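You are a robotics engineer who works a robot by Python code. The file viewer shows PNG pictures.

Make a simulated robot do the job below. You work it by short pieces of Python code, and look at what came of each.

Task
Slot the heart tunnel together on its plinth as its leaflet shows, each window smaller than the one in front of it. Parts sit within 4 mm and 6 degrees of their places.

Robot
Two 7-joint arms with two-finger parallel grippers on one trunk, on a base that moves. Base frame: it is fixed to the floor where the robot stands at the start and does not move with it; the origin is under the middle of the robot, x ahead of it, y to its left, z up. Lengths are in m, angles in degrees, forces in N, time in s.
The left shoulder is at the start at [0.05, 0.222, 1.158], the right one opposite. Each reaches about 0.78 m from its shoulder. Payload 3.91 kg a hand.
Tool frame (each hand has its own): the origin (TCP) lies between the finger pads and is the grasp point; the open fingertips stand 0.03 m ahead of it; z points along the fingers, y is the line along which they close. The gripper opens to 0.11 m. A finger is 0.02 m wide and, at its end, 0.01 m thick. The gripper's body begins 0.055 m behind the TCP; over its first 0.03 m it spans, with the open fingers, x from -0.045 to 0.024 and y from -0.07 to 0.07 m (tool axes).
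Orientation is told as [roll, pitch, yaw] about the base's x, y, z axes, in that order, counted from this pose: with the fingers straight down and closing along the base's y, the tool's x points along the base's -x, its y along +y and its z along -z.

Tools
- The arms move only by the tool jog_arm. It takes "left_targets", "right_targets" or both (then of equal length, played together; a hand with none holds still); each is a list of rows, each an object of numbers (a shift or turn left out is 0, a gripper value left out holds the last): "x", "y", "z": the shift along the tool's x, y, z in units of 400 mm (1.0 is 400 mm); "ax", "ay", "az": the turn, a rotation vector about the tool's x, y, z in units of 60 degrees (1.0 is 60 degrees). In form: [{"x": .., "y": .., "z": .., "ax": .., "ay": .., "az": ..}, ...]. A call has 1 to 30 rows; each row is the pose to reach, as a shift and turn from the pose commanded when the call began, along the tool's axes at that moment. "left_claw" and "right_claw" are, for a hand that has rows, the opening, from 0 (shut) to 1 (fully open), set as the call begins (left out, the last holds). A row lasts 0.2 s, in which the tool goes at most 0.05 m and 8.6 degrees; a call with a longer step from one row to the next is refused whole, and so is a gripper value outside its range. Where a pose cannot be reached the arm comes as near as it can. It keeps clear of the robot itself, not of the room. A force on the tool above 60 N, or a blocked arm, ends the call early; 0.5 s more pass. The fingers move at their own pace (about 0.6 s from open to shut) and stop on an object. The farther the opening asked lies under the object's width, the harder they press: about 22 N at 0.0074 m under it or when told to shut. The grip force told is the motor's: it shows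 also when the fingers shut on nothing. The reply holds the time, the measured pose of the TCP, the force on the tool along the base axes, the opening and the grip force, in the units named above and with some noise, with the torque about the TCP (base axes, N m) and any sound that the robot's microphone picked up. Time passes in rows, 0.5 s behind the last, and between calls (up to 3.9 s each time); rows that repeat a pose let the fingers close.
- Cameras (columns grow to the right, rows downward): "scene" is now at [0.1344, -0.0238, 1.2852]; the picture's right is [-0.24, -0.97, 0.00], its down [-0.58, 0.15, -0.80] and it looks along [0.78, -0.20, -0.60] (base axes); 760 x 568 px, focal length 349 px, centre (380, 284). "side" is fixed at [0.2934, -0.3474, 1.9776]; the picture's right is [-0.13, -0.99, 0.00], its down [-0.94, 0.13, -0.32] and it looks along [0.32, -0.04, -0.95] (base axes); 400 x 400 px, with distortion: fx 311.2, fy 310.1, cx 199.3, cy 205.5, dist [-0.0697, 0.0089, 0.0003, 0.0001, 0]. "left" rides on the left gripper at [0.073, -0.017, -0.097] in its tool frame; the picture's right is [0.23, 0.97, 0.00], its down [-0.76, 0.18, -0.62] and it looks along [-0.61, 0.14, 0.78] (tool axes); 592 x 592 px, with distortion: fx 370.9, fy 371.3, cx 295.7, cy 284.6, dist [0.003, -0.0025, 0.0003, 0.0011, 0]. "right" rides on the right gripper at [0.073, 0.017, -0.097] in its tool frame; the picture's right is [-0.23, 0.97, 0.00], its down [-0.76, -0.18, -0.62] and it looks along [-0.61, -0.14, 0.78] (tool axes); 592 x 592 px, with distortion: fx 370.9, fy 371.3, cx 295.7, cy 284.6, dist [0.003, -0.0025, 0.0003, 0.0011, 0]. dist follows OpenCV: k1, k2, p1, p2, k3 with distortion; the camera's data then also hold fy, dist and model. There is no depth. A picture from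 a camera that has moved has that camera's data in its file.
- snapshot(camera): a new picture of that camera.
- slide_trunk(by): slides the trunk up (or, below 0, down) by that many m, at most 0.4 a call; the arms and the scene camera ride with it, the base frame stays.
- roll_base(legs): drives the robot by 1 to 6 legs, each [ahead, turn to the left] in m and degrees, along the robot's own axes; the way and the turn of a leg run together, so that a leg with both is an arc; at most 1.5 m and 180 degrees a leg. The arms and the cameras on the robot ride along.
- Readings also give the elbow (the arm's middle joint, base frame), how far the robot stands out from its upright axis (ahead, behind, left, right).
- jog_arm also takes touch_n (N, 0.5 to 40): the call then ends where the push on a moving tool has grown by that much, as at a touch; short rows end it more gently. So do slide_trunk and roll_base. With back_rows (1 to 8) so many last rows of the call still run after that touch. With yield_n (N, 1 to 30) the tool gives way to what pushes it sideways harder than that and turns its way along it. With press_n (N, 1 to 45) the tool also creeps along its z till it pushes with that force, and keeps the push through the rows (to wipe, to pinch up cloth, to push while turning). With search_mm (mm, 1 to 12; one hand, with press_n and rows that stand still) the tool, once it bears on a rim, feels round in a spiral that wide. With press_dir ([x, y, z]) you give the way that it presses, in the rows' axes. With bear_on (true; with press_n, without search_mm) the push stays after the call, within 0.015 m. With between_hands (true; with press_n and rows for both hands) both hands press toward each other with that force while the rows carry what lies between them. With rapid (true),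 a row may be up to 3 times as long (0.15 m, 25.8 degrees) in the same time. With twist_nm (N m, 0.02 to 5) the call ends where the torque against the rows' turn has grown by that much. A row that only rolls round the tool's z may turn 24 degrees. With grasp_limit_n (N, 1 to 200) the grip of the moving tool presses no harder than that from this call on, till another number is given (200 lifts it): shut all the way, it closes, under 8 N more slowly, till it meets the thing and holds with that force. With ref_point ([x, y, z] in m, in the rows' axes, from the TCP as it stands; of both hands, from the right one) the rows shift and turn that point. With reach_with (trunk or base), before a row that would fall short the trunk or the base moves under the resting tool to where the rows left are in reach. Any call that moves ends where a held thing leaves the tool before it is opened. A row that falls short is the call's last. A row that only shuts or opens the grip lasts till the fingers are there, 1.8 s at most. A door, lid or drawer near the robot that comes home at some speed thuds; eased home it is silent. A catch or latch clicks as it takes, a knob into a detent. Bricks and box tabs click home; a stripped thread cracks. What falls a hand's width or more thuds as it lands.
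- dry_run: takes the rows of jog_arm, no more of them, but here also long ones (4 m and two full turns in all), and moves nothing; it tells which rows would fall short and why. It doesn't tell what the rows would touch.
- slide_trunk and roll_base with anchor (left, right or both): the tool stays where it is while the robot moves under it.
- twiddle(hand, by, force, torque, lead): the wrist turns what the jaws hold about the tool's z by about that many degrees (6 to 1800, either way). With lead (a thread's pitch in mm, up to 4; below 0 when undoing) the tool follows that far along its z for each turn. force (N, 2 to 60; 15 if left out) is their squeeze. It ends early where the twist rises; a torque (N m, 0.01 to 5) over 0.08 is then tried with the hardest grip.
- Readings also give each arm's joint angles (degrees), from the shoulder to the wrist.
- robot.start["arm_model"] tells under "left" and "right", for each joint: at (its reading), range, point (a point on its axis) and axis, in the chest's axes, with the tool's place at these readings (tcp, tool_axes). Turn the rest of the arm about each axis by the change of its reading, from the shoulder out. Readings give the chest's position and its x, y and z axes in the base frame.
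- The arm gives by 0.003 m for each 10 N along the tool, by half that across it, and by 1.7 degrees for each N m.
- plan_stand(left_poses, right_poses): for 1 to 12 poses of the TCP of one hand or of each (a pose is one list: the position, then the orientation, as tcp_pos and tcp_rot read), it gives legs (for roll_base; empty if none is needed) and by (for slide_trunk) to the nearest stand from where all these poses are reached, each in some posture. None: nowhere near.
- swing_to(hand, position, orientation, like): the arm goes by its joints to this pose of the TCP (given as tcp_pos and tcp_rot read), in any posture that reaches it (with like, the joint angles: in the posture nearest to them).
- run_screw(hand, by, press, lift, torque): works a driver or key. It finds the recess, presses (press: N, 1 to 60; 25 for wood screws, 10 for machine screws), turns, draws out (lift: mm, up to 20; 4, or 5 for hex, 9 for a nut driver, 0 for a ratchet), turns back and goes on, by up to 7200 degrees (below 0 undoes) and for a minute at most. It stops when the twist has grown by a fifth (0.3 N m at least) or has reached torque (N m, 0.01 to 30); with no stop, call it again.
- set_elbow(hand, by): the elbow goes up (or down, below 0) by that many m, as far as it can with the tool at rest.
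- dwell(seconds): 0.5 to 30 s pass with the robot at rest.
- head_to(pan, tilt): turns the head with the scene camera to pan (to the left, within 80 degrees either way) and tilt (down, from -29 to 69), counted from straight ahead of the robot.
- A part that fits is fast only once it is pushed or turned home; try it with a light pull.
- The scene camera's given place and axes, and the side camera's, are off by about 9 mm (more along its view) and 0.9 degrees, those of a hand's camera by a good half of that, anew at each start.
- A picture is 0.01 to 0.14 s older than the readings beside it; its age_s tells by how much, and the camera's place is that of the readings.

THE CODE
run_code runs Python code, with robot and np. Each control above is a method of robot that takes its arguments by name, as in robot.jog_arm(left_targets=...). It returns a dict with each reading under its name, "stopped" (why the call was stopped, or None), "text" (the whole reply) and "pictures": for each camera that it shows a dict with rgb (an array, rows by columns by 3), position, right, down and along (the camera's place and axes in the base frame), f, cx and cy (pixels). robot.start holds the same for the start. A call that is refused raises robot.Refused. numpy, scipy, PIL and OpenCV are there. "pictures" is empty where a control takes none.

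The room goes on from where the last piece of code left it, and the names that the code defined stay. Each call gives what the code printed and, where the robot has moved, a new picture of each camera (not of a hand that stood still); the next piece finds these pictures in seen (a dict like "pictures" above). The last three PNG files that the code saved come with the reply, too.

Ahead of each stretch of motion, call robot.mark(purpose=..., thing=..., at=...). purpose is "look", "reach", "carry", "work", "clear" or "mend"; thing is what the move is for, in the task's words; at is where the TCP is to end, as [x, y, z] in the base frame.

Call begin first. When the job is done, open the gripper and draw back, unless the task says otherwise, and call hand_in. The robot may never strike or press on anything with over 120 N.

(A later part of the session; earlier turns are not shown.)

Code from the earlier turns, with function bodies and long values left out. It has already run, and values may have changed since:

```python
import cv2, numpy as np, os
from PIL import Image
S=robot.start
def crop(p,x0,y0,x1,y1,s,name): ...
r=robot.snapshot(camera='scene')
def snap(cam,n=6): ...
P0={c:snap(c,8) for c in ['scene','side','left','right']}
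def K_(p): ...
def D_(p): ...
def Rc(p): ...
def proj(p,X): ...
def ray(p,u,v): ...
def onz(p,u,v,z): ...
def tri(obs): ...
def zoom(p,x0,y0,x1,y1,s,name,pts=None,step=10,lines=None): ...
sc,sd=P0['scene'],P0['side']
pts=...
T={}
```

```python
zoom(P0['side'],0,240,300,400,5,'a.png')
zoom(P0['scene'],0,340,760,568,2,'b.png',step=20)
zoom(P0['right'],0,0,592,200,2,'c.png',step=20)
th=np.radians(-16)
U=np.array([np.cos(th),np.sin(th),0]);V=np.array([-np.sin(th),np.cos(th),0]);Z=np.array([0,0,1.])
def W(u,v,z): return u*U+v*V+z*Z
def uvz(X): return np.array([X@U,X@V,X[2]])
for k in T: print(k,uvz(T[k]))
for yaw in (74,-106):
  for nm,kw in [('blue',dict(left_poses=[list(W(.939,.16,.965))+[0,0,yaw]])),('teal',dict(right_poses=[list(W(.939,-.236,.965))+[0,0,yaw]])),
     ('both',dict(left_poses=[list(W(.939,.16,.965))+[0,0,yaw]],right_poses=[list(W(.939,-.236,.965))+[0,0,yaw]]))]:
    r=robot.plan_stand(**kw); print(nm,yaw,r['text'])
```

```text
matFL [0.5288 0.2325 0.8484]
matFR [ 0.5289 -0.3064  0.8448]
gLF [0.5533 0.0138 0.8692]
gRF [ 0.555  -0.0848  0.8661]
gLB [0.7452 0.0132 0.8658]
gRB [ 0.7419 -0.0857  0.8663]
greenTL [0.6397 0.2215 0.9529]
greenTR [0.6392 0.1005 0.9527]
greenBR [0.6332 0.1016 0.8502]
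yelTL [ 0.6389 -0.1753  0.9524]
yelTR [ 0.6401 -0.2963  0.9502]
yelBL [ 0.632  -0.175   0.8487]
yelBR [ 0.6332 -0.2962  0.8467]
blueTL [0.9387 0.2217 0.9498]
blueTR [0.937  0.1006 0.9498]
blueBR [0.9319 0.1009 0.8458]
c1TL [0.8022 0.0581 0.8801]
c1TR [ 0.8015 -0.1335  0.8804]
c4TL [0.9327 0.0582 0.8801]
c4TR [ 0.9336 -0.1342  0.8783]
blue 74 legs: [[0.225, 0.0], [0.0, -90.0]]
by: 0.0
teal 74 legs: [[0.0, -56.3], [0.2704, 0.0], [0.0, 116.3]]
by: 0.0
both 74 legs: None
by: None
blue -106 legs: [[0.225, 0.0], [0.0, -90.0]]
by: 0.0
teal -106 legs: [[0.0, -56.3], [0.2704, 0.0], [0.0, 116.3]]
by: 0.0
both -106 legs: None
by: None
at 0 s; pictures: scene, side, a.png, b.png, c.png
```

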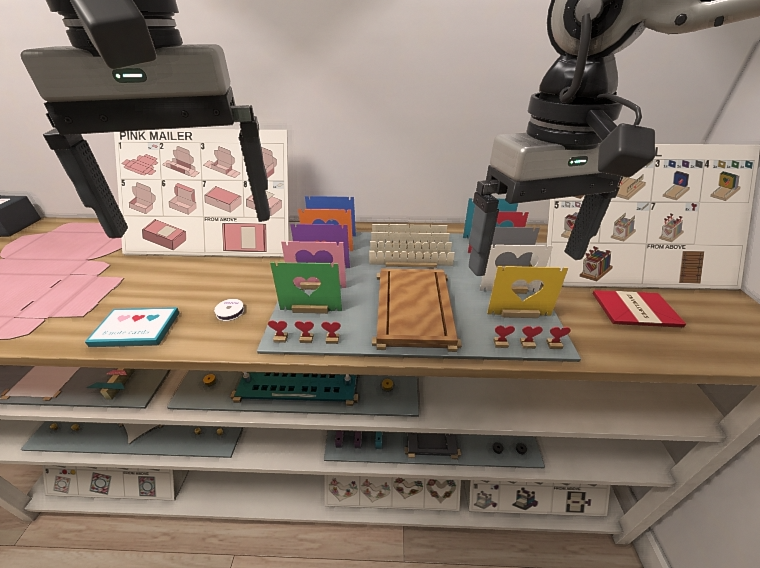

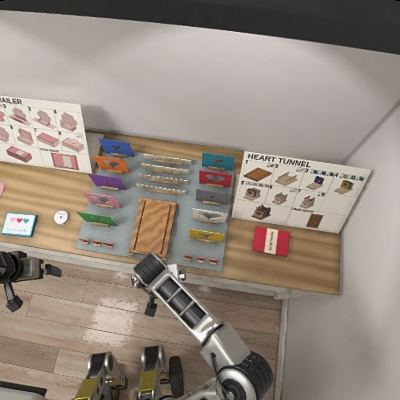

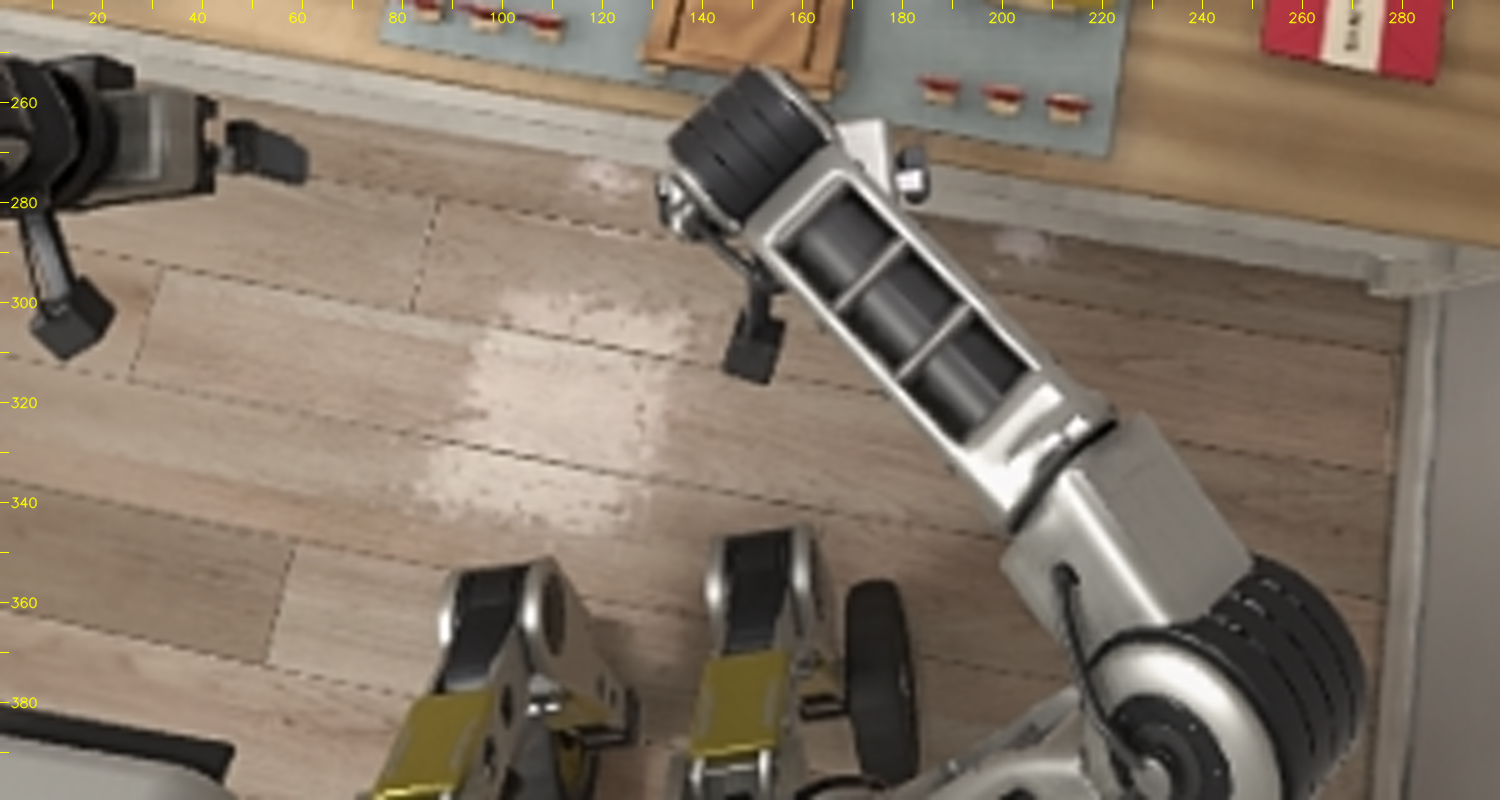

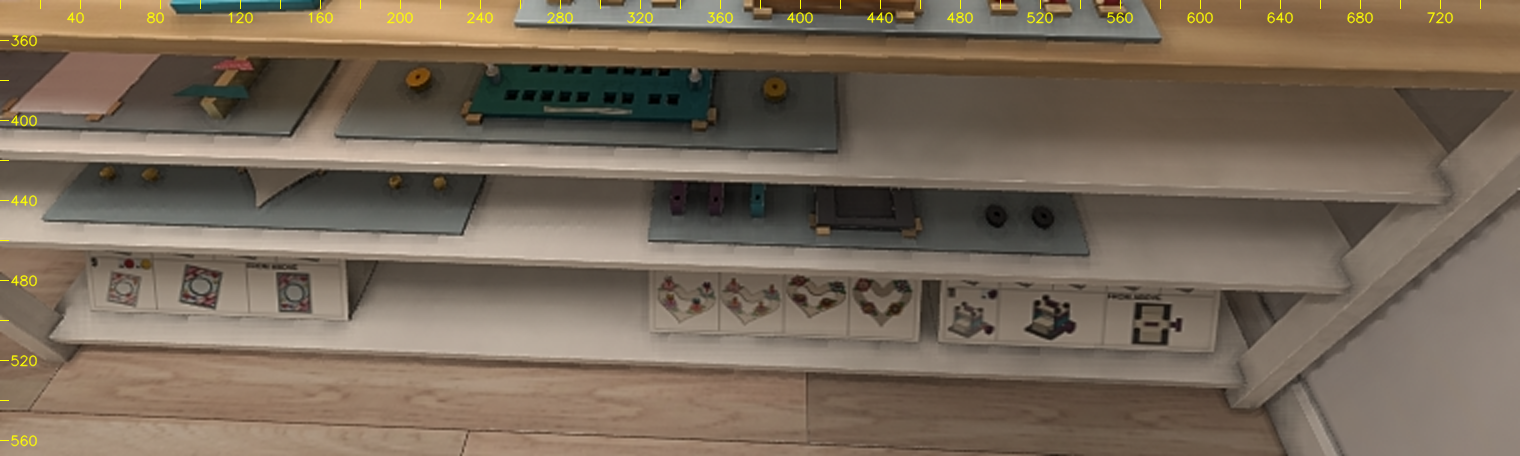

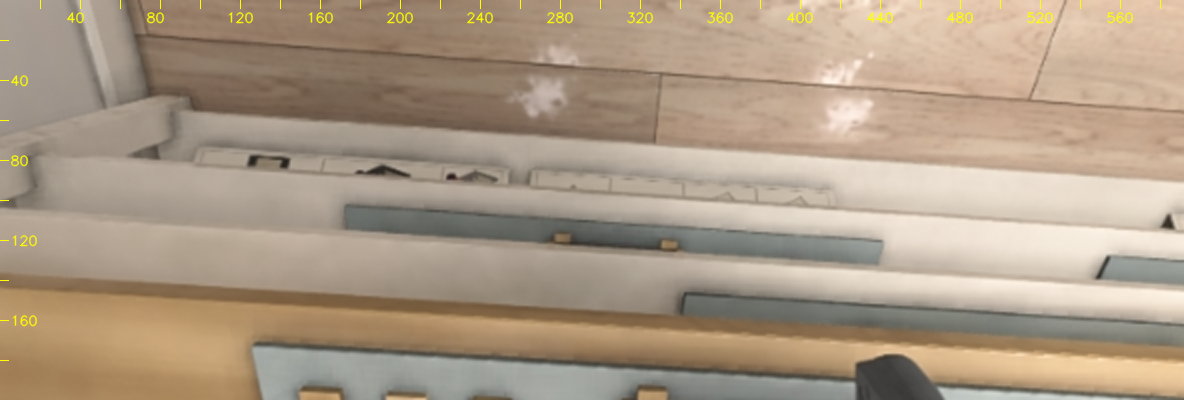

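```python
for z in (0.1,0.2,0.3,0.4,0.5,0.6,0.7):
    print(z,'Lknee',onz(sd,100,352,z),'Rknee',onz(sd,152,345.5,z),'Rknee outer',onz(sd,162,345.5,z),'wheel',onz(sd,176,355.5,z),onz(sd,183,380,z))
print('desk edge',[uvz(onz(sc,u,v,0.842)) for u,v in [(260,363),(420,366),(580,371.5)]],[uvz(onz(sd,u,v,0.842)) for u,v in [(20,245),(220,278),(290,287)]])
print('leg foot',uvz(onz(sc,622,543,0)),uvz(onz(sc,30,520,0)),'wall',uvz(onz(sc,655,565,0)),uvz(onz(sd,277,390,0)),uvz(onz(sd,278,320,0)))
for i in range(6):
    p=robot.snapshot(camera='right')['pictures']['right'];print(p['position'],p['along'],p['age_s'])
for i in range(3):
    p=robot.snapshot(camera='scene')['pictures']['scene'];print(p['position'],p['along'])
print(robot.dry_run(right_targets=[{'x':-0.4}])['text'])
print([m for m in dir(robot) if not m.startswith('_')])
```

```text
0.1 Lknee [0.14   0.2344 0.1   ] Rknee [ 0.139  -0.0592  0.1   ] Rknee outer [ 0.132  -0.1149  0.1   ] wheel [ 0.0699 -0.1867  0.1   ] [-0.0598 -0.21    0.1   ]
0.2 Lknee [0.1482 0.2034 0.2   ] Rknee [ 0.1473 -0.0746  0.2   ] Rknee outer [ 0.1406 -0.1273  0.2   ] wheel [ 0.0818 -0.1952  0.2   ] [-0.041  -0.2173  0.2   ]
0.3 Lknee [0.1564 0.1724 0.3   ] Rknee [ 0.1555 -0.0899  0.3   ] Rknee outer [ 0.1492 -0.1397  0.3   ] wheel [ 0.0937 -0.2038  0.3   ] [-0.0222 -0.2246  0.3   ]
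0.4 Lknee [0.1645 0.1414 0.4   ] Rknee [ 0.1637 -0.1053  0.4   ] Rknee outer [ 0.1578 -0.152   0.4   ] wheel [ 0.1056 -0.2123  0.4   ] [-0.0034 -0.232   0.4   ]
0.5 Lknee [0.1727 0.1104 0.5   ] Rknee [ 0.1719 -0.1206  0.5   ] Rknee outer [ 0.1664 -0.1644  0.5   ] wheel [ 0.1175 -0.2209  0.5   ] [ 0.0155 -0.2393  0.5   ]
0.6 Lknee [0.1809 0.0795 0.6   ] Rknee [ 0.1801 -0.136   0.6   ] Rknee outer [ 0.175  -0.1768  0.6   ] wheel [ 0.1294 -0.2295  0.6   ] [ 0.0343 -0.2466  0.6   ]
0.7 Lknee [0.1891 0.0485 0.7   ] Rknee [ 0.1884 -0.1513  0.7   ] Rknee outer [ 0.1836 -0.1892  0.7   ] wheel [ 0.1413 -0.238   0.7   ] [ 0.0531 -0.2539  0.7   ]
desk edge [array([0.5088, 0.2222, 0.842 ]), array([ 0.5109, -0.0385,  0.842 ]), array([ 0.5079, -0.2925,  0.842 ])] [array([0.5059, 0.4512, 0.842 ]), array([ 0.4987, -0.3104,  0.842 ]), array([ 0.5019, -0.5624,  0.842 ])]
leg foot [ 0.5459 -0.7209  0.    ] [0.5478 1.1597 0.    ] wall [ 0.4935 -0.79    0.    ] [ 0.0019 -0.7569  0.    ] [ 0.3879 -0.7317  0.    ]
[ 0.3233 -0.2388  1.1997] [ 0.607  -0.1418 -0.7819] 0.022
[ 0.3233 -0.2388  1.1997] [ 0.607  -0.1418 -0.7819] 0.022
[ 0.3233 -0.2388  1.1997] [ 0.607  -0.1418 -0.7819] 0.022
[ 0.3233 -0.2388  1.1997] [ 0.607  -0.1418 -0.7819] 0.022
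[ 0.3233 -0.2388  1.1997] [ 0.607  -0.1418 -0.7819] 0.022
[ 0.3233 -0.2388  1.1997] [ 0.607  -0.1418 -0.7819] 0.022
[ 0.1344 -0.0238  1.2852] [ 0.7778 -0.1962 -0.597 ]
[ 0.1344 -0.0238  1.2852] [ 0.7778 -0.1962 -0.597 ]
[ 0.1344 -0.0238  1.2852] [ 0.7778 -0.1962 -0.597 ]
every row is in reach
['Refused', 'start']
at 0 s; pictures: scene, side
```

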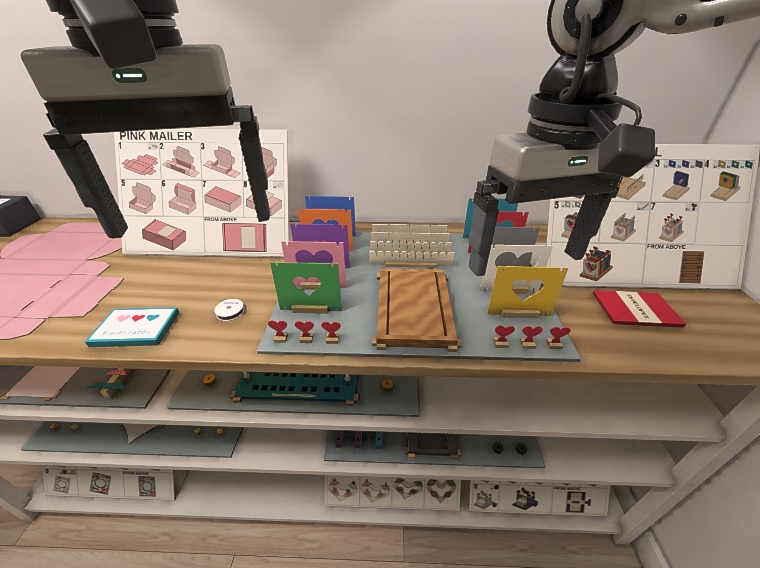

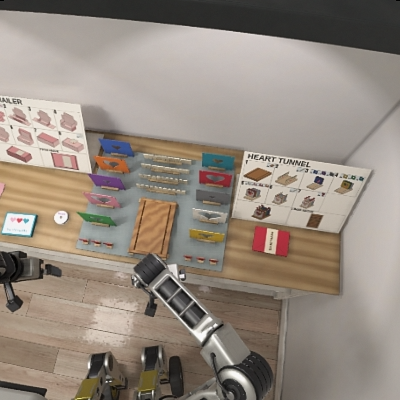

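```python
from scipy.spatial.transform import Rotation as Rot
from scipy.optimize import least_squares
AM=S['arm_model']
R0=np.diag([-1.,1,-1])
def rpy2R(r): return Rot.from_euler('xyz',r,degrees=True).as_matrix()@R0
def R2rpy(R): return Rot.from_matrix(R@R0.T).as_euler('xyz',degrees=True)
def fk(h,q,full=False):
    m=AM[h];R=np.eye(3);t=np.zeros(3);pts=[]
    for i in range(7):
        a=np.array(m['axis'][i],float);a/=np.linalg.norm(a);p=np.array(m['point'][i])
        pts.append(R@p+t)
        Ri=Rot.from_rotvec(a*np.radians(q[i]-m['at'][i])).as_matrix()
        t=t+R@(p-Ri@p);R=R@Ri
    out=(R@np.array(m['tcp'])+t,R@np.array(m['tool_axes']).T)
    return out+(pts,) if full else out
def chest(bu,bv,turn,z=1.158):
    return W(bu,bv,z),Rot.from_euler('z',-16+turn,degrees=True).as_matrix()
def ik(h,ch,pos,R,q0,w=0.0005):
    c,Rb=ch;p=Rb.T@(pos-c);Rt=Rb.T@R;rg=np.array(AM[h]['range'])
    def f(q):
        a,b=fk(h,q);return np.r_[(a-p)*10,Rot.from_matrix(b@Rt.T).as_rotvec(),w*np.radians(q-q0)]
    s=least_squares(f,np.clip(q0,rg[:,0]+1.1,rg[:,1]-1.1),bounds=(rg[:,0]+1,rg[:,1]-1))
    a,b,pts=fk(h,s.x,True)
    return s.x,np.linalg.norm(a-p),np.degrees(np.linalg.norm(s.fun[3:6])),uvz(Rb@pts[3]+c)
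q=np.array(AM['left']['at']);q[3]=2;a,b,pts=fk('left',q,True);print('max',np.linalg.norm(pts[5]-pts[1]))
q[3]=144;a,b,pts=fk('left',q,True);print('min',np.linalg.norm(pts[5]-pts[1]))
for turn,lst in [(-42,[('c1',.802,-.037,.895),('grL',.65,.013,.905),('grey',.789,-.236,.965),('teal',.939,-.236,.965),('blue',.939,.16,.965),('s4',.675,-.037,.99)]),(-24,[('green',.639,.16,.965),('red',.864,-.236,.965),('c4',.933,-.037,.895),('s8',.605,-.037,.99)])]:
    ch=chest(.255,-.14,turn)
    for nm,u,v,z in lst:
        for yaw in (74,-16,-106):
            q0=np.array(AM['left']['at']);q0[6]=0
            q,e,er,el=ik('left',ch,W(u,v,z),rpy2R([0,0,yaw]),q0)
            print(turn,nm,yaw,q.round(0),round(e,4),round(er,1),el.round(2))
for nm,a,b in [('RleafBL',(546.5,284),(231.3,217.3)),('RleafTR',(758,145),(372,169.5)),('RleafBR',(741,289),(339,233.5)),('LleafTR',(287.5,130),(81,104)),('LleafBR',(289.5,256),(91.5,173))]:
    X,e=tri([(sc,*a),(sd,*b)]);print(nm,uvz(X),e)
print(uvz(onz(sd,244,150.5,1.06)))
```

```text
max 0.5862391313816517
min 0.21909242158374992
-42 c1 74 [  92.   90. -106.  110.  -95.   77.  -28.] 0.0 0.0 [0.65 0.2  1.15]
-42 c1 -16 [  92.   90. -106.  110.  -95.   77. -118.] 0.0 0.0 [0.65 0.2  1.15]
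-42 c1 -106 [ 125.   83. -146.  119. -113.   78. -171.] 0.0136 24.1 [0.67 0.18 1.17]
-42 grL 74 [ 39. 117. -70. 143. -98.  58. -15.] 0.001 1.0 [0.57 0.24 1.25]
-42 grL -16 [  38.  117.  -69.  143.  -98.   57. -105.] 0.001 1.0 [0.57 0.24 1.26]
-42 grL -106 [ -22.  146.  -42.  143. -108.    7. -171.] 0.0068 1.5 [0.64 0.06 1.37]
-42 grey 74 [ 96.  56. -98.  98. -87.  86.  -7.] 0.0 0.0 [0.73 0.05 1.17]
-42 grey -16 [ 95.  56. -97.  98. -88.  87. -97.] 0.0 0.0 [0.73 0.05 1.17]
-42 grey -106 [ 108.   55. -115.  104.  -90.   78. -171.] 0.0055 11.9 [0.73 0.04 1.21]
-42 teal 74 [ 93.  42. -98.  50. -84.  87. -40.] 0.0 0.0 [ 0.74 -0.03  1.17]
-42 teal -16 [  93.   42.  -97.   50.  -85.   87. -130.] 0.0 0.0 [ 0.74 -0.03  1.17]
-42 teal -106 [ 121.   42. -146.   85.  -91.   52. -171.] 0.0128 31.1 [ 0.72 -0.    1.26]
-42 blue 74 [  99.   90. -100.   61.  -90.   90.  -78.] 0.0 0.0 [0.65 0.2  1.16]
-42 blue -16 [  99.   90. -100.   61.  -90.   90. -168.] 0.0 0.0 [0.65 0.2  1.16]
-42 blue -106 [ -48.  136.  -48.   61. -163.  -60. -117.] 0.0 0.0 [0.71 0.05 1.28]
-42 s4 74 [103. 103. -96. 140. -87.  97. -10.] 0.0 0.0 [0.6  0.24 1.15]
-42 s4 -16 [ 104.  103.  -96.  140.  -87.   97. -100.] 0.0 0.0 [0.6  0.24 1.14]
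-42 s4 -106 [  90.   96.  -84.  143.  -90.  100. -171.] 0.0086 13.1 [0.63 0.22 1.16]
-24 green 74 [100. 114. -98. 132. -92.  94. -48.] 0.0 0.0 [0.41 0.34 1.14]
-24 green -16 [  99.  114.  -97.  132.  -92.   93. -138.] 0.0 0.0 [0.41 0.34 1.14]
-24 green -106 [101. 114. -99. 132. -92.  94. 132.] 0.0 0.0 [0.41 0.34 1.13]
-24 red 74 [ 93.  18. -97.  49. -84.  87. -35.] 0.0 0.0 [ 0.68 -0.01  1.17]
-24 red -16 [  92.   18.  -96.   49.  -85.   87. -125.] 0.0 0.0 [ 0.68 -0.01  1.17]
-24 red -106 [  95.   17. -104.   49.  -78.   84.  145.] 0.0 0.0 [ 0.68 -0.01  1.18]
-24 c4 74 [ 86.  39. -98.  47. -85.  79. -57.] 0.0 0.0 [0.68 0.1  1.14]
-24 c4 -16 [  85.   39.  -97.   47.  -86.   80. -147.] 0.0 0.0 [0.68 0.1  1.13]
-24 c4 -106 [  87.   38. -103.   47.  -81.   78.  122.] 0.0 0.0 [0.68 0.1  1.14]
-24 s8 74 [101.  72. -95. 142. -84.  90.   4.] 0.0 0.0 [0.6  0.25 1.18]
-24 s8 -16 [ 99.  72. -94. 142. -84.  91. -86.] 0.0 0.0 [0.6  0.25 1.17]
-24 s8 -106 [ 146.   63. -146.  139.  -73.   70.  171.] 0.0028 5.8 [0.58 0.24 1.27]
RleafBL [ 0.732  -0.3206  0.8472] [array([2.2, 1. ]), array([-0.9, -0.8])]
RleafTR [ 0.8857 -0.7333  1.0899] [array([6.8, 1. ]), array([-2.3, -2.3])]
RleafBR [ 0.7339 -0.7321  0.8397] [array([6.2, 2.1]), array([-1.7, -2.1])]
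LleafTR [0.9875 0.2531 1.0887] [array([1.1, 0.4]), array([-0.8, -0.2])]
LleafBR [0.8351 0.2528 0.8426] [array([-0.1, -0. ]), array([0.1, 0. ])]
[ 0.9006 -0.3271  1.06  ]
at 0 s; pictures: none, as the robot has not moved
```

```python
def tri2(obs):
    A=np.zeros((2,2));b=np.zeros(2)
    for p,u,v in obs:
        d=uvz(ray(p,u,v))[[0,2]];d/=np.linalg.norm(d);M=np.eye(2)-np.outer(d,d);A+=M;b+=M@uvz(p['position'])[[0,2]]
    return np.linalg.solve(A,b)
rr=P0['right']
for nm,a,b in [('desk',(400,366),(300,158)),('s1',(400,428),(300,124)),('s2',(400,470),(300,97)),('s3',(400,519),(300,69))]:
    print(nm,tri2([(sc,*a),(rr,*b)]))
zoom(sc,340,345,460,545,5,'a.png')
zoom(rr,240,40,360,200,6,'b.png')
for (bu,bv,turn) in [(0.30,-0.037,0),(0.30,-0.037,-15),(0.30,-0.037,15),(0.28,-0.037,-22)]:
    t=np.radians(turn);Rz=np.array([[np.cos(t),-np.sin(t)],[np.sin(t),np.cos(t)]])
    sl=np.array([bu,bv])+Rz@[.05,.222];sr=np.array([bu,bv])+Rz@[.05,-.222]
    kn=max((np.array([bu,bv])+Rz@[.185,s*.165])[0] for s in(1,-1))
    print((bu,bv,turn),'knee',round(kn,3))
    for nm,u,v,z in [('c1',.802,-.037,.895),('c2',.845,-.037,.895),('c4',.933,-.037,.895),('grey',.789,-.236,.965),('purple',.789,.16,.965),('blue',.939,.16,.965),('teal',.939,-.236,.965),('orange',.864,.16,.965),('red',.864,-.236,.965),('green',.639,.16,.965),('s10',.57,-.037,.99),('hL',.565,.16,.895)]:
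        print('  ',nm,[round(float(np.linalg.norm(np.r_[s,1.158]-[u,v,z+.19])),3) for s in (sl,sr)],end='')
    print()
```

```text
desk [0.5006 0.853 ]
s1 [0.5319 0.625 ]
s2 [0.5328 0.4465]
s3 [0.5278 0.1738]
(0.3, -0.037, 0) knee 0.485
   c1 [0.509, 0.509]   c2 [0.547, 0.547]   c4 [0.628, 0.628]   grey [0.608, 0.44]   purple [0.44, 0.607]   blue [0.59, 0.723]   teal [0.724, 0.589]   orange [0.515, 0.663]   red [0.664, 0.515]   green [0.29, 0.509]   s10 [0.313, 0.313]   hL [0.228, 0.477]
(0.3, -0.037, -15) knee 0.521
   c1 [0.45, 0.564]   c2 [0.489, 0.603]   c4 [0.569, 0.685]   grey [0.554, 0.499]   purple [0.383, 0.654]   blue [0.533, 0.775]   teal [0.667, 0.649]   orange [0.458, 0.713]   red [0.609, 0.574]   green [0.233, 0.549]   s10 [0.261, 0.361]   hL [0.175, 0.51]
(0.3, -0.037, 15) knee 0.521
   c1 [0.564, 0.45]   c2 [0.603, 0.489]   c4 [0.685, 0.569]   grey [0.656, 0.383]   purple [0.499, 0.553]   blue [0.649, 0.666]   teal [0.776, 0.533]   orange [0.574, 0.607]   red [0.714, 0.458]   green [0.349, 0.462]   s10 [0.361, 0.261]   hL [0.285, 0.435]
(0.28, -0.037, -22) knee 0.513
   c1 [0.441, 0.607]   c2 [0.48, 0.646]   c4 [0.561, 0.729]   grey [0.541, 0.546]   purple [0.38, 0.69]   blue [0.53, 0.814]   teal [0.655, 0.696]   orange [0.455, 0.75]   red [0.596, 0.621]   green [0.23, 0.578]   s10 [0.247, 0.397]   hL [0.172, 0.535]
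at 0 s; pictures: a.png, b.png
```

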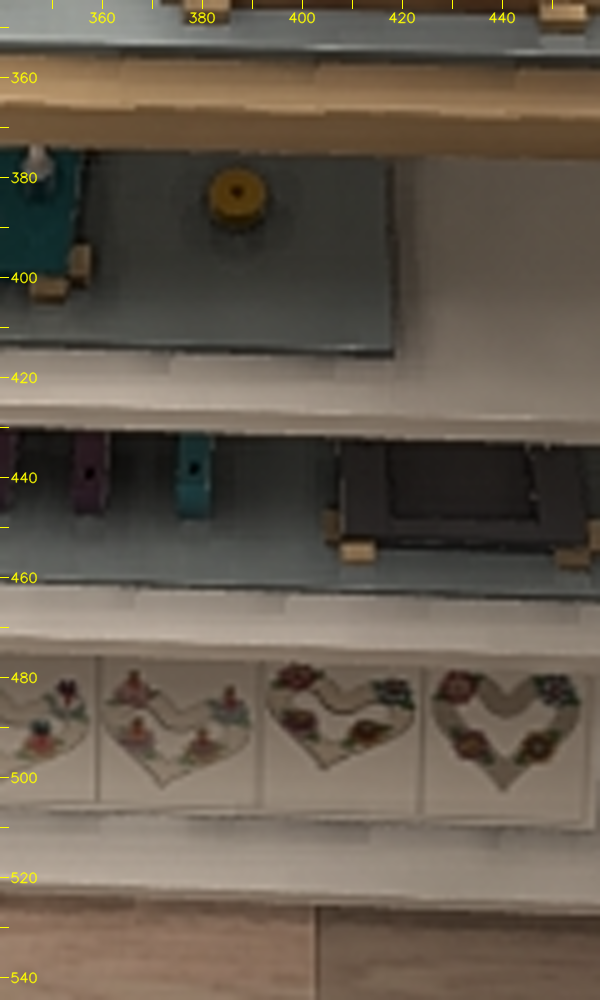

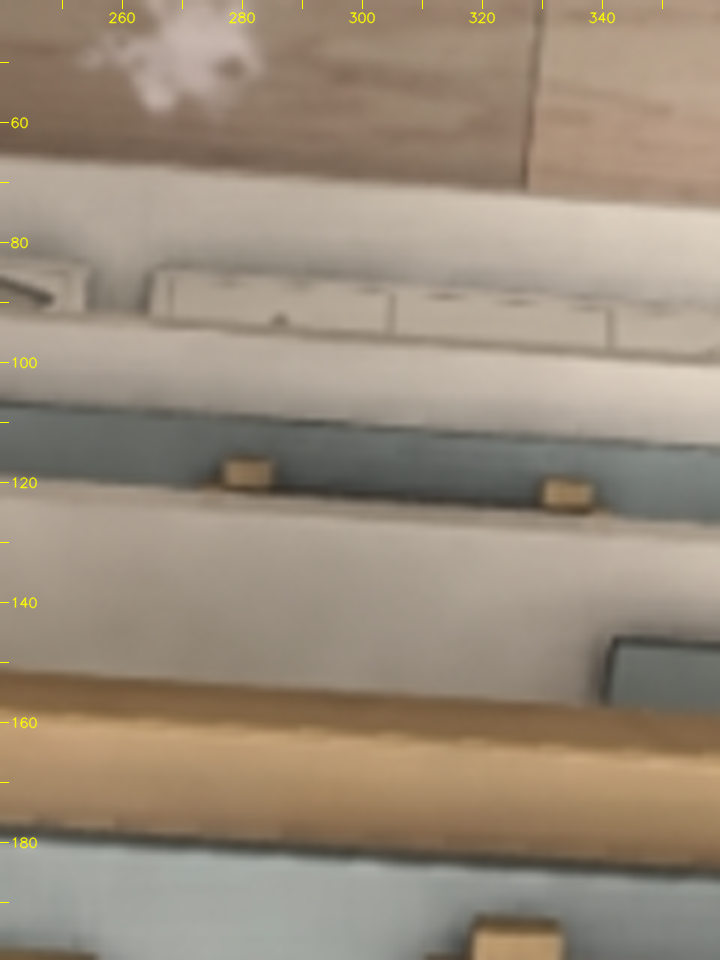

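```python
LOG=[]
def show(r,h=None):
    ks=['stopped','clock']+[f'{x}_{k}' for x in ([h] if h else ['left','right']) for k in ['tcp_pos','tcp_rot','contact_force','torque','gripper_width','grip_force','joint angles']]
    print({k:r.get(k) for k in ks})
    for x in ([h] if h else ['left','right']): print(x,'uvz',uvz(np.array(r[x+'_tcp_pos'])))
robot.mark(purpose='reach',thing='lower comb',at=[float(x) for x in W(.707,-.115,1.17)])
r=robot.roll_base(legs=[[0.275,-38.0]]); LOG.append(r)
print(r['text'])
```

```text
clock: 6.4
left_tcp_pos: [0.6401, -0.2511, 1.1702]
left_tcp_rot: [0.0, 0.1, -33.1]
left_contact_force: [0.1, -0.1, 0.7]
left_torque: [0.02, 0.0, -0.01]
left_gripper_width: 0.11
left_grip_force: 0.0
left_joint angles: [113.8, 21.3, -84.9, 82.4, -69.1, 106.0, -114.9]
left_elbow: [0.6615, 0.0237, 1.275]
right_tcp_pos: [0.4217, -0.5005, 1.1047]
right_tcp_rot: [0.1, 0.0, -33.1]
right_contact_force: [-0.1, -0.4, -0.2]
right_torque: [-0.01, -0.01, -0.03]
right_gripper_width: 0.1099
right_grip_force: 0.1
right_joint angles: [-25.3, 137.4, 31.9, 108.9, -50.3, 75.3, -142.6]
right_elbow: [0.1383, -0.5009, 1.3542]
trunk travel left (down, up): [-0.4, 0.082]
robot x, y, heading: [0.2337, -0.0683, -33.3]
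stands out: [0.488, 0.293, 0.375, 0.49]
chest position: [0.2314, -0.0689, 1.1576]
chest axes: [[0.8375, -0.5464, 0.0], [0.5464, 0.8375, 0.0], [0.0, 0.0, 1.0]]
head pan, tilt: [-14.2, 36.7]
stops so far: 1
stopped in leg 1: the robot was blocked (the scanner: something stands in the base's way); the commanded pose is now the measured one
at 6 s; pictures: scene, right, left, side
```

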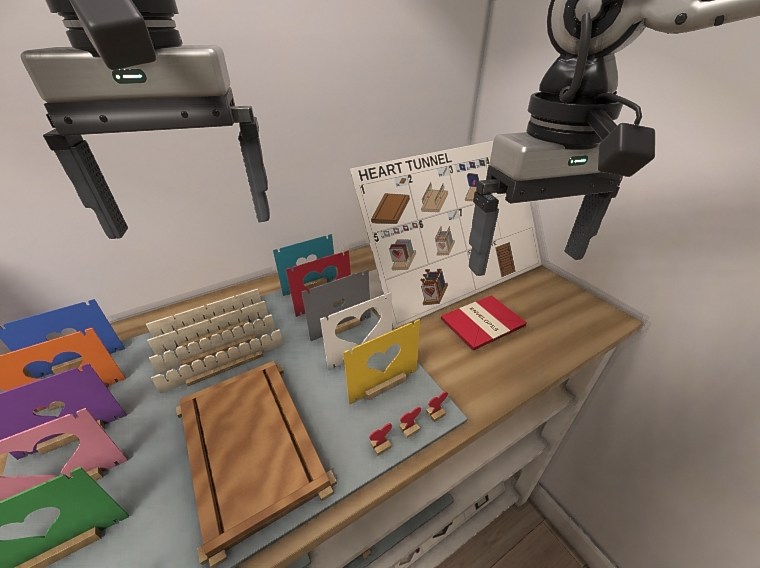

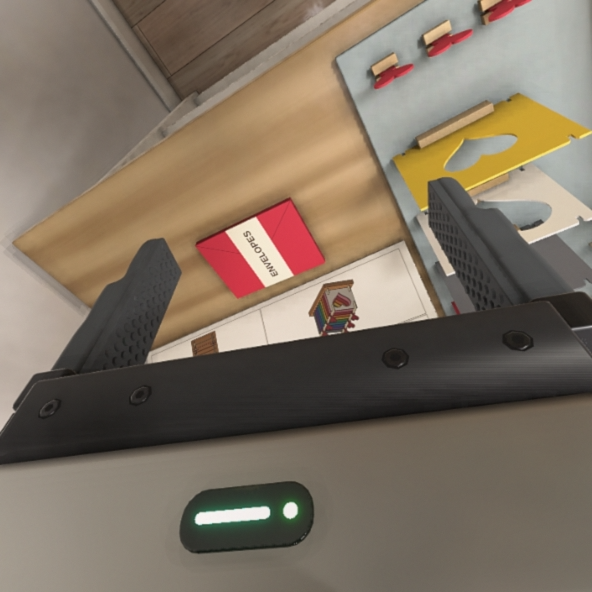

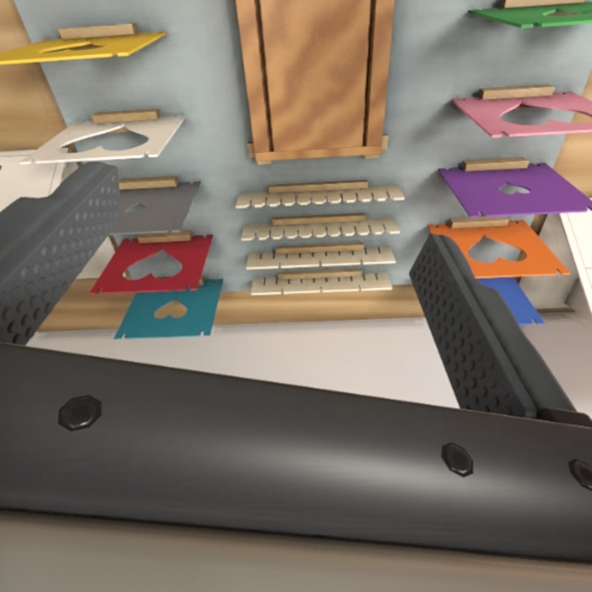

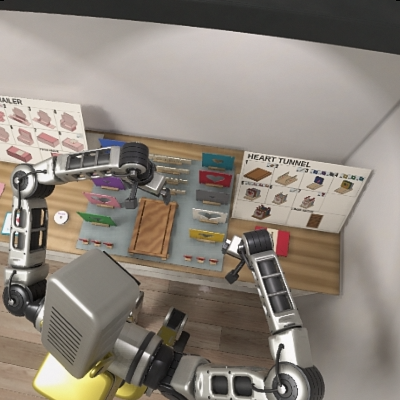

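```python
P1={c:snap(c,8) for c in ['scene','side','left','right']}
zoom(P1['scene'],345,135,545,330,6,'a.png',step=0)
zoom(P1['left'],225,130,415,305,7,'b.png')
zoom(P1['scene'],140,275,300,400,8,'c.png')
```

```text
at 6 s; pictures: a.png, b.png, c.png
```

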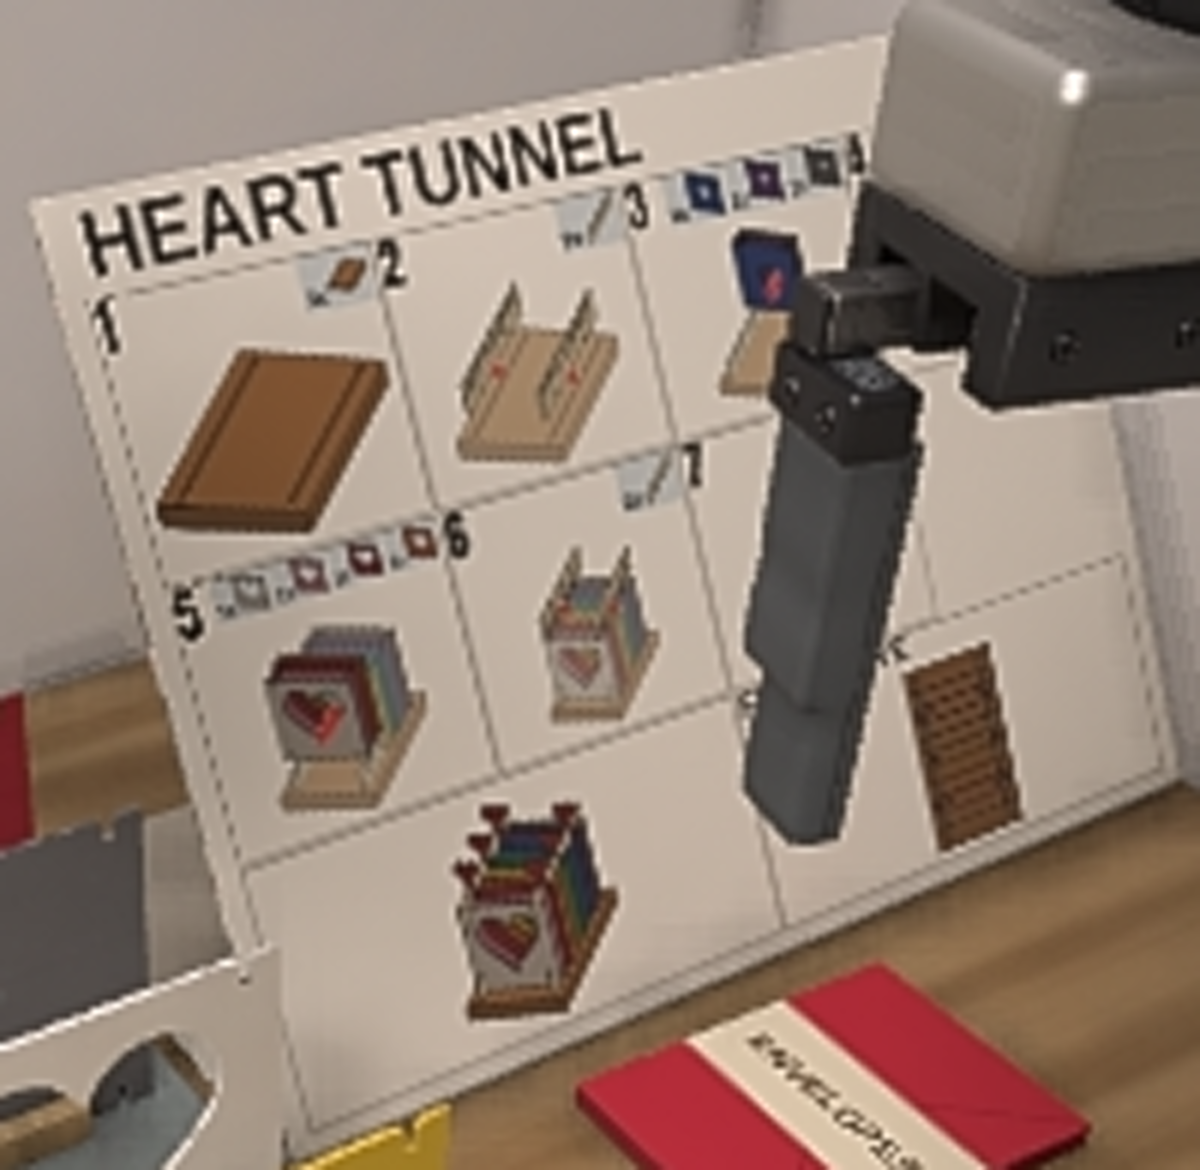

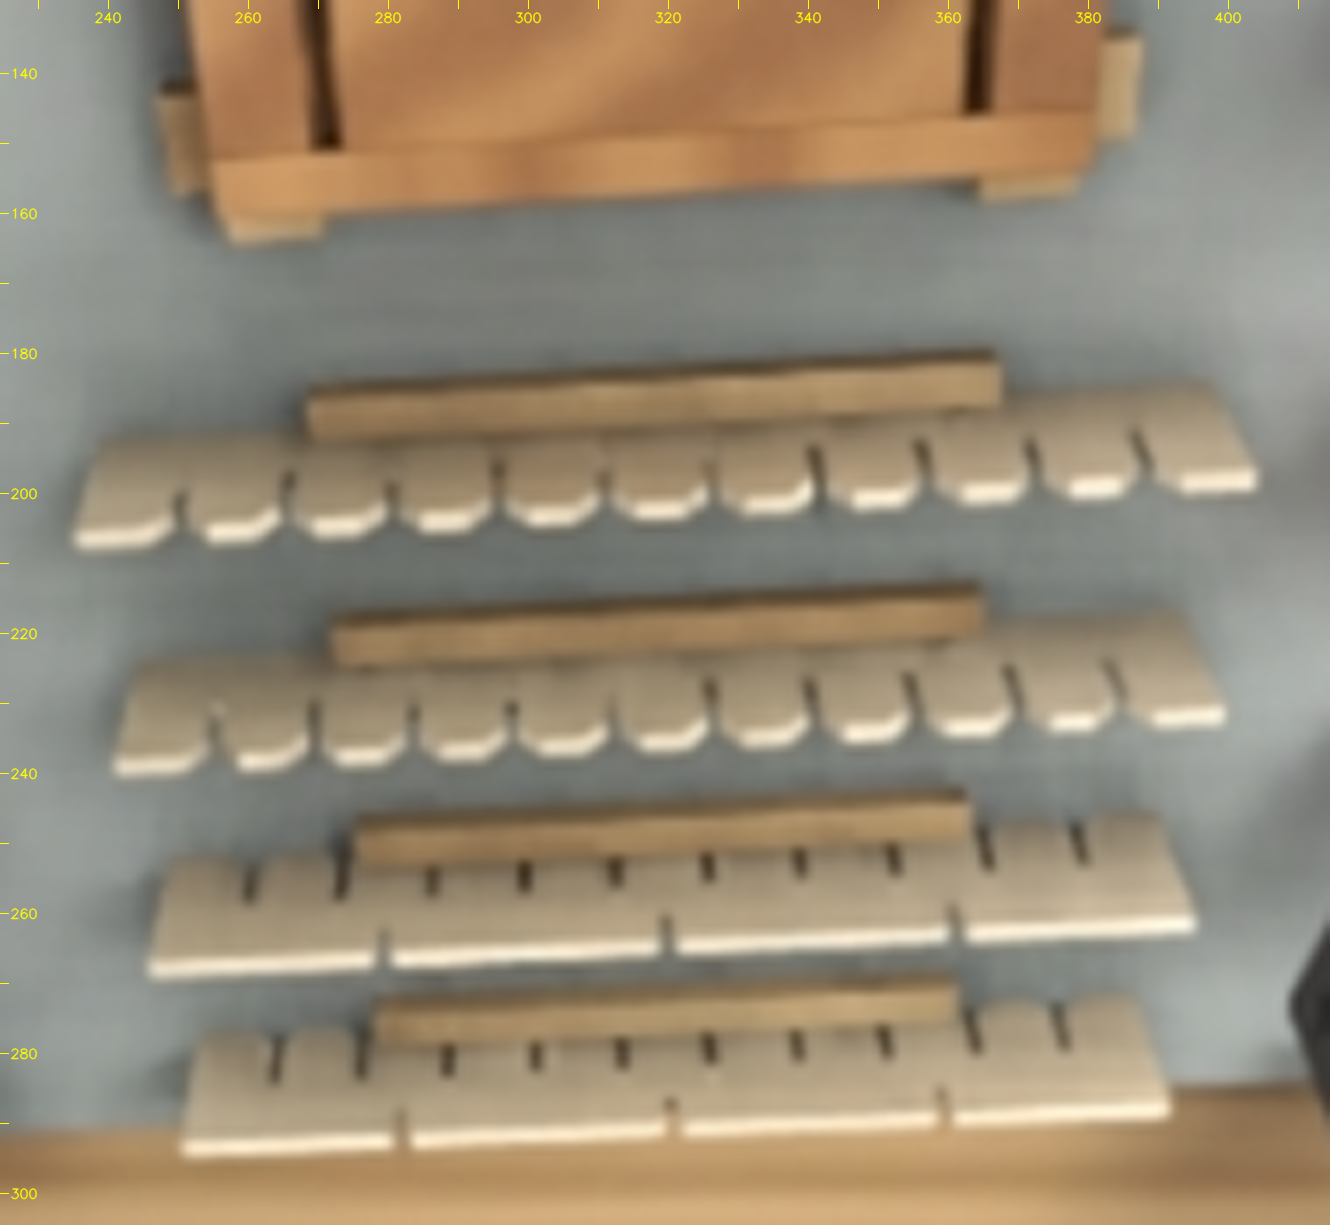

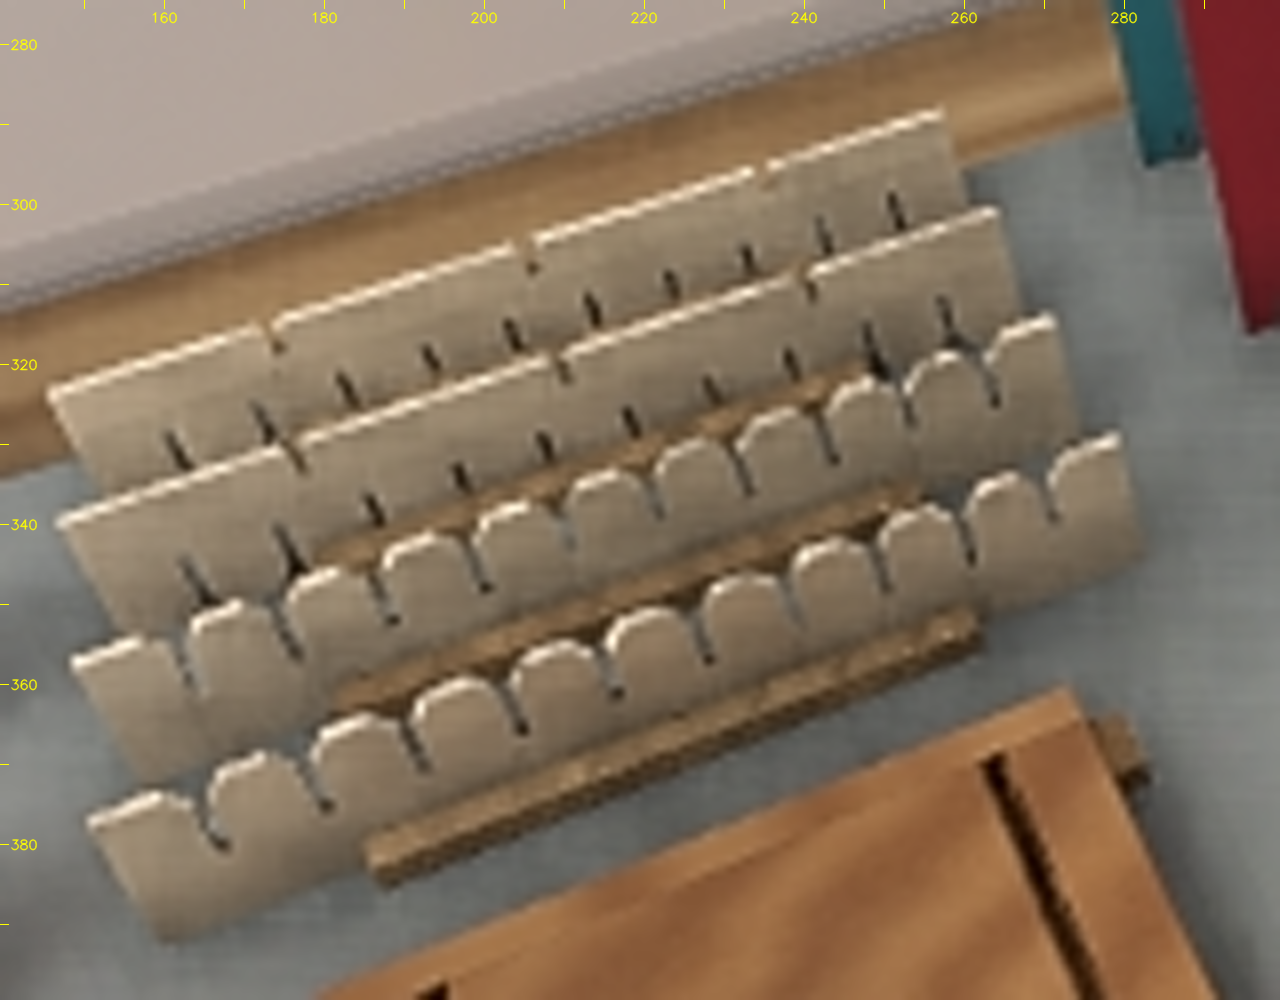

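```python
from scipy.spatial.transform import Slerp
from scipy.ndimage import gaussian_filter1d, map_coordinates, gaussian_filter
CUR={}; LAST={}; VIEWS=[]
def upd(r,reset=()):
    LAST.update({k:v for k,v in r.items() if k!='pictures'}); LOG.append({k:v for k,v in r.items() if k!='pictures'})
    for h in ('left','right'):
        if h in reset or h not in CUR: CUR[h]=meas(h)
def meas(h): return np.array(LAST[h+'_tcp_pos'],float),rpy2R(LAST[h+'_tcp_rot'])
upd(r)
def Ry(yaw): return rpy2R([0,0,yaw])
def mkpath(start,wps,vmax=0.035,wmax=7.0,blend=0.012,nmin=2):
    poses=[start]+list(wps); P=[];Q=[]
    for (p0,Ra),(p1,Rb) in zip(poses[:-1],poses[1:]):
        rv=Rot.from_matrix(Rb@Ra.T).as_rotvec()
        L=max(np.linalg.norm(p1-p0),np.degrees(np.linalg.norm(rv))*vmax/wmax); n=max(2,int(L/0.0005))
        for t in np.arange(n)/n:
            P.append(p0+(p1-p0)*t); Q.append(Rot.from_matrix(Rot.from_rotvec(rv*t).as_matrix()@Ra@start[1].T).as_rotvec())
    P.append(poses[-1][0]);Q.append(Rot.from_matrix(poses[-1][1]@start[1].T).as_rotvec())
    A=np.c_[np.array(P),np.array(Q)]
    if len(wps)>1 and blend>0:
        s=blend/0.0005;m=min(int(4*s),len(A)-1)
        E=np.r_[2*A[0]-A[m:0:-1],A,2*A[-1]-A[-2:-m-2:-1]]
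        A=gaussian_filter1d(E,s,axis=0,mode='nearest')[m:m+len(A)]
        A[-1]=np.r_[P[-1],Q[-1]]
    d=np.maximum(np.linalg.norm(np.diff(A[:,:3],axis=0),axis=1),np.degrees(np.linalg.norm(np.diff(A[:,3:],axis=0),axis=1))*vmax/wmax)+1e-9
    s=np.r_[0,np.cumsum(d)]
    n=int(min(30,max(nmin,np.ceil(s[-1]/vmax+2))))
    k=np.arange(n)+0.5; w=np.minimum(1,np.minimum(k,n-k)/2.0); t=np.cumsum(w)/w.sum()*s[-1]
    B=np.array([np.interp(t,s,A[:,j]) for j in range(6)]).T
    return [(b[:3],Rot.from_rotvec(b[3:]).as_matrix()@start[1]) for b in B]
def torows(start,path):
    rows=[]
    for p,R in path:
        d=start[1].T@(p-start[0])/0.4; a=np.degrees(Rot.from_matrix(start[1].T@R).as_rotvec())/60
        rows.append(dict(zip(['x','y','z','ax','ay','az'],[float(x) for x in np.r_[d,a]])))
    return rows
def brief(h):
    p,R=meas(h)
    print(f"t={LAST['clock']} {h} uvz",(uvz(p)*1000).round(1),'rpy',LAST[h+'_tcp_rot'],'cmd-meas',(uvz(CUR[h][0]-p)*1000).round(1),'F',uvz(np.array(LAST[h+'_contact_force'])).round(1),'T',uvz(np.array(LAST[h+'_torque'])).round(2),'w',LAST[h+'_gripper_width'],'g',LAST[h+'_grip_force'],'| stop:',LAST['stopped'])
    extra=[l for l in LAST['text'].split('\n') if not any(l.startswith(k) for k in ['clock','left_','right_','trunk travel','robot x','stands out','chest','head pan','stops so far'])]
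    if extra: print('   ',extra)
def go(h,wps,claw=None,dry=False,vmax=0.035,wmax=7.0,blend=0.012,nmin=2,hold=0,quiet=False,**kw):
    st=CUR[h]; path=mkpath(st,wps,vmax,wmax,blend,nmin); path+= [path[-1]]*hold; rows=torows(st,path)
    if dry: print(len(rows),robot.dry_run(**{h+'_targets':rows})['text']); return
    a={h+'_targets':rows}; 
    if claw is not None: a[h+'_claw']=float(claw/0.11)
    r=robot.jog_arm(**a,**kw); CUR[h]=path[-1]
    upd(r,reset=(h,) if r['stopped'] else ())
    if not quiet: brief(h)
    return r
def view(cam,tag,n=6):
    p=snap(cam,n); p['cam']=cam;p['tag']=tag;p['read']=dict(LAST)
    if cam in CUR: p['cmd']=CUR[cam]
    VIEWS.append(p); return p
for c in ['scene','side','left','right']:
    for PP,tag,rd in [(P0,'start',S),(P1,'drive',LOG[0])]:
        p=PP[c];p['cam']=c;p['tag']=tag;p['read']={k:v for k,v in rd.items() if k!='pictures'};VIEWS.append(p)
robot.mark(purpose='look',thing='plinth and combs',at=LAST['left_tcp_pos'])
r=robot.head_to(pan=8,tilt=48); upd(r)
view('scene','head')
A_=(W(.765,-.04,1.05),Ry(25))
go('left',[A_,(W(.802,-.037,.96),Ry(74)),(W(.802,-.037,.895),Ry(74))],dry=True)
robot.mark(purpose='reach',thing='first lower comb',at=[float(x) for x in W(.802,-.037,.895)])
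go('left',[A_],claw=0.07)
a=view('left','A');view('scene','A')
zoom(a,60,0,560,380,3,'a.png',step=20)
```

```text
19 every row is in reach
t=10.4 left uvz [ 764.   -40.3 1050.8] rpy [0.0, -0.1, 25.0] cmd-meas [ 1.   0.3 -0.8] F [-0.8  0.4  0.5] T [ 0.04 -0.04  0.04] w 0.07 g 0.1 | stop: None
    ["left joints allow a turn about the tool's z of: [100.0, -260.0]"]
at 10 s; pictures: scene, left, side, a.png
```

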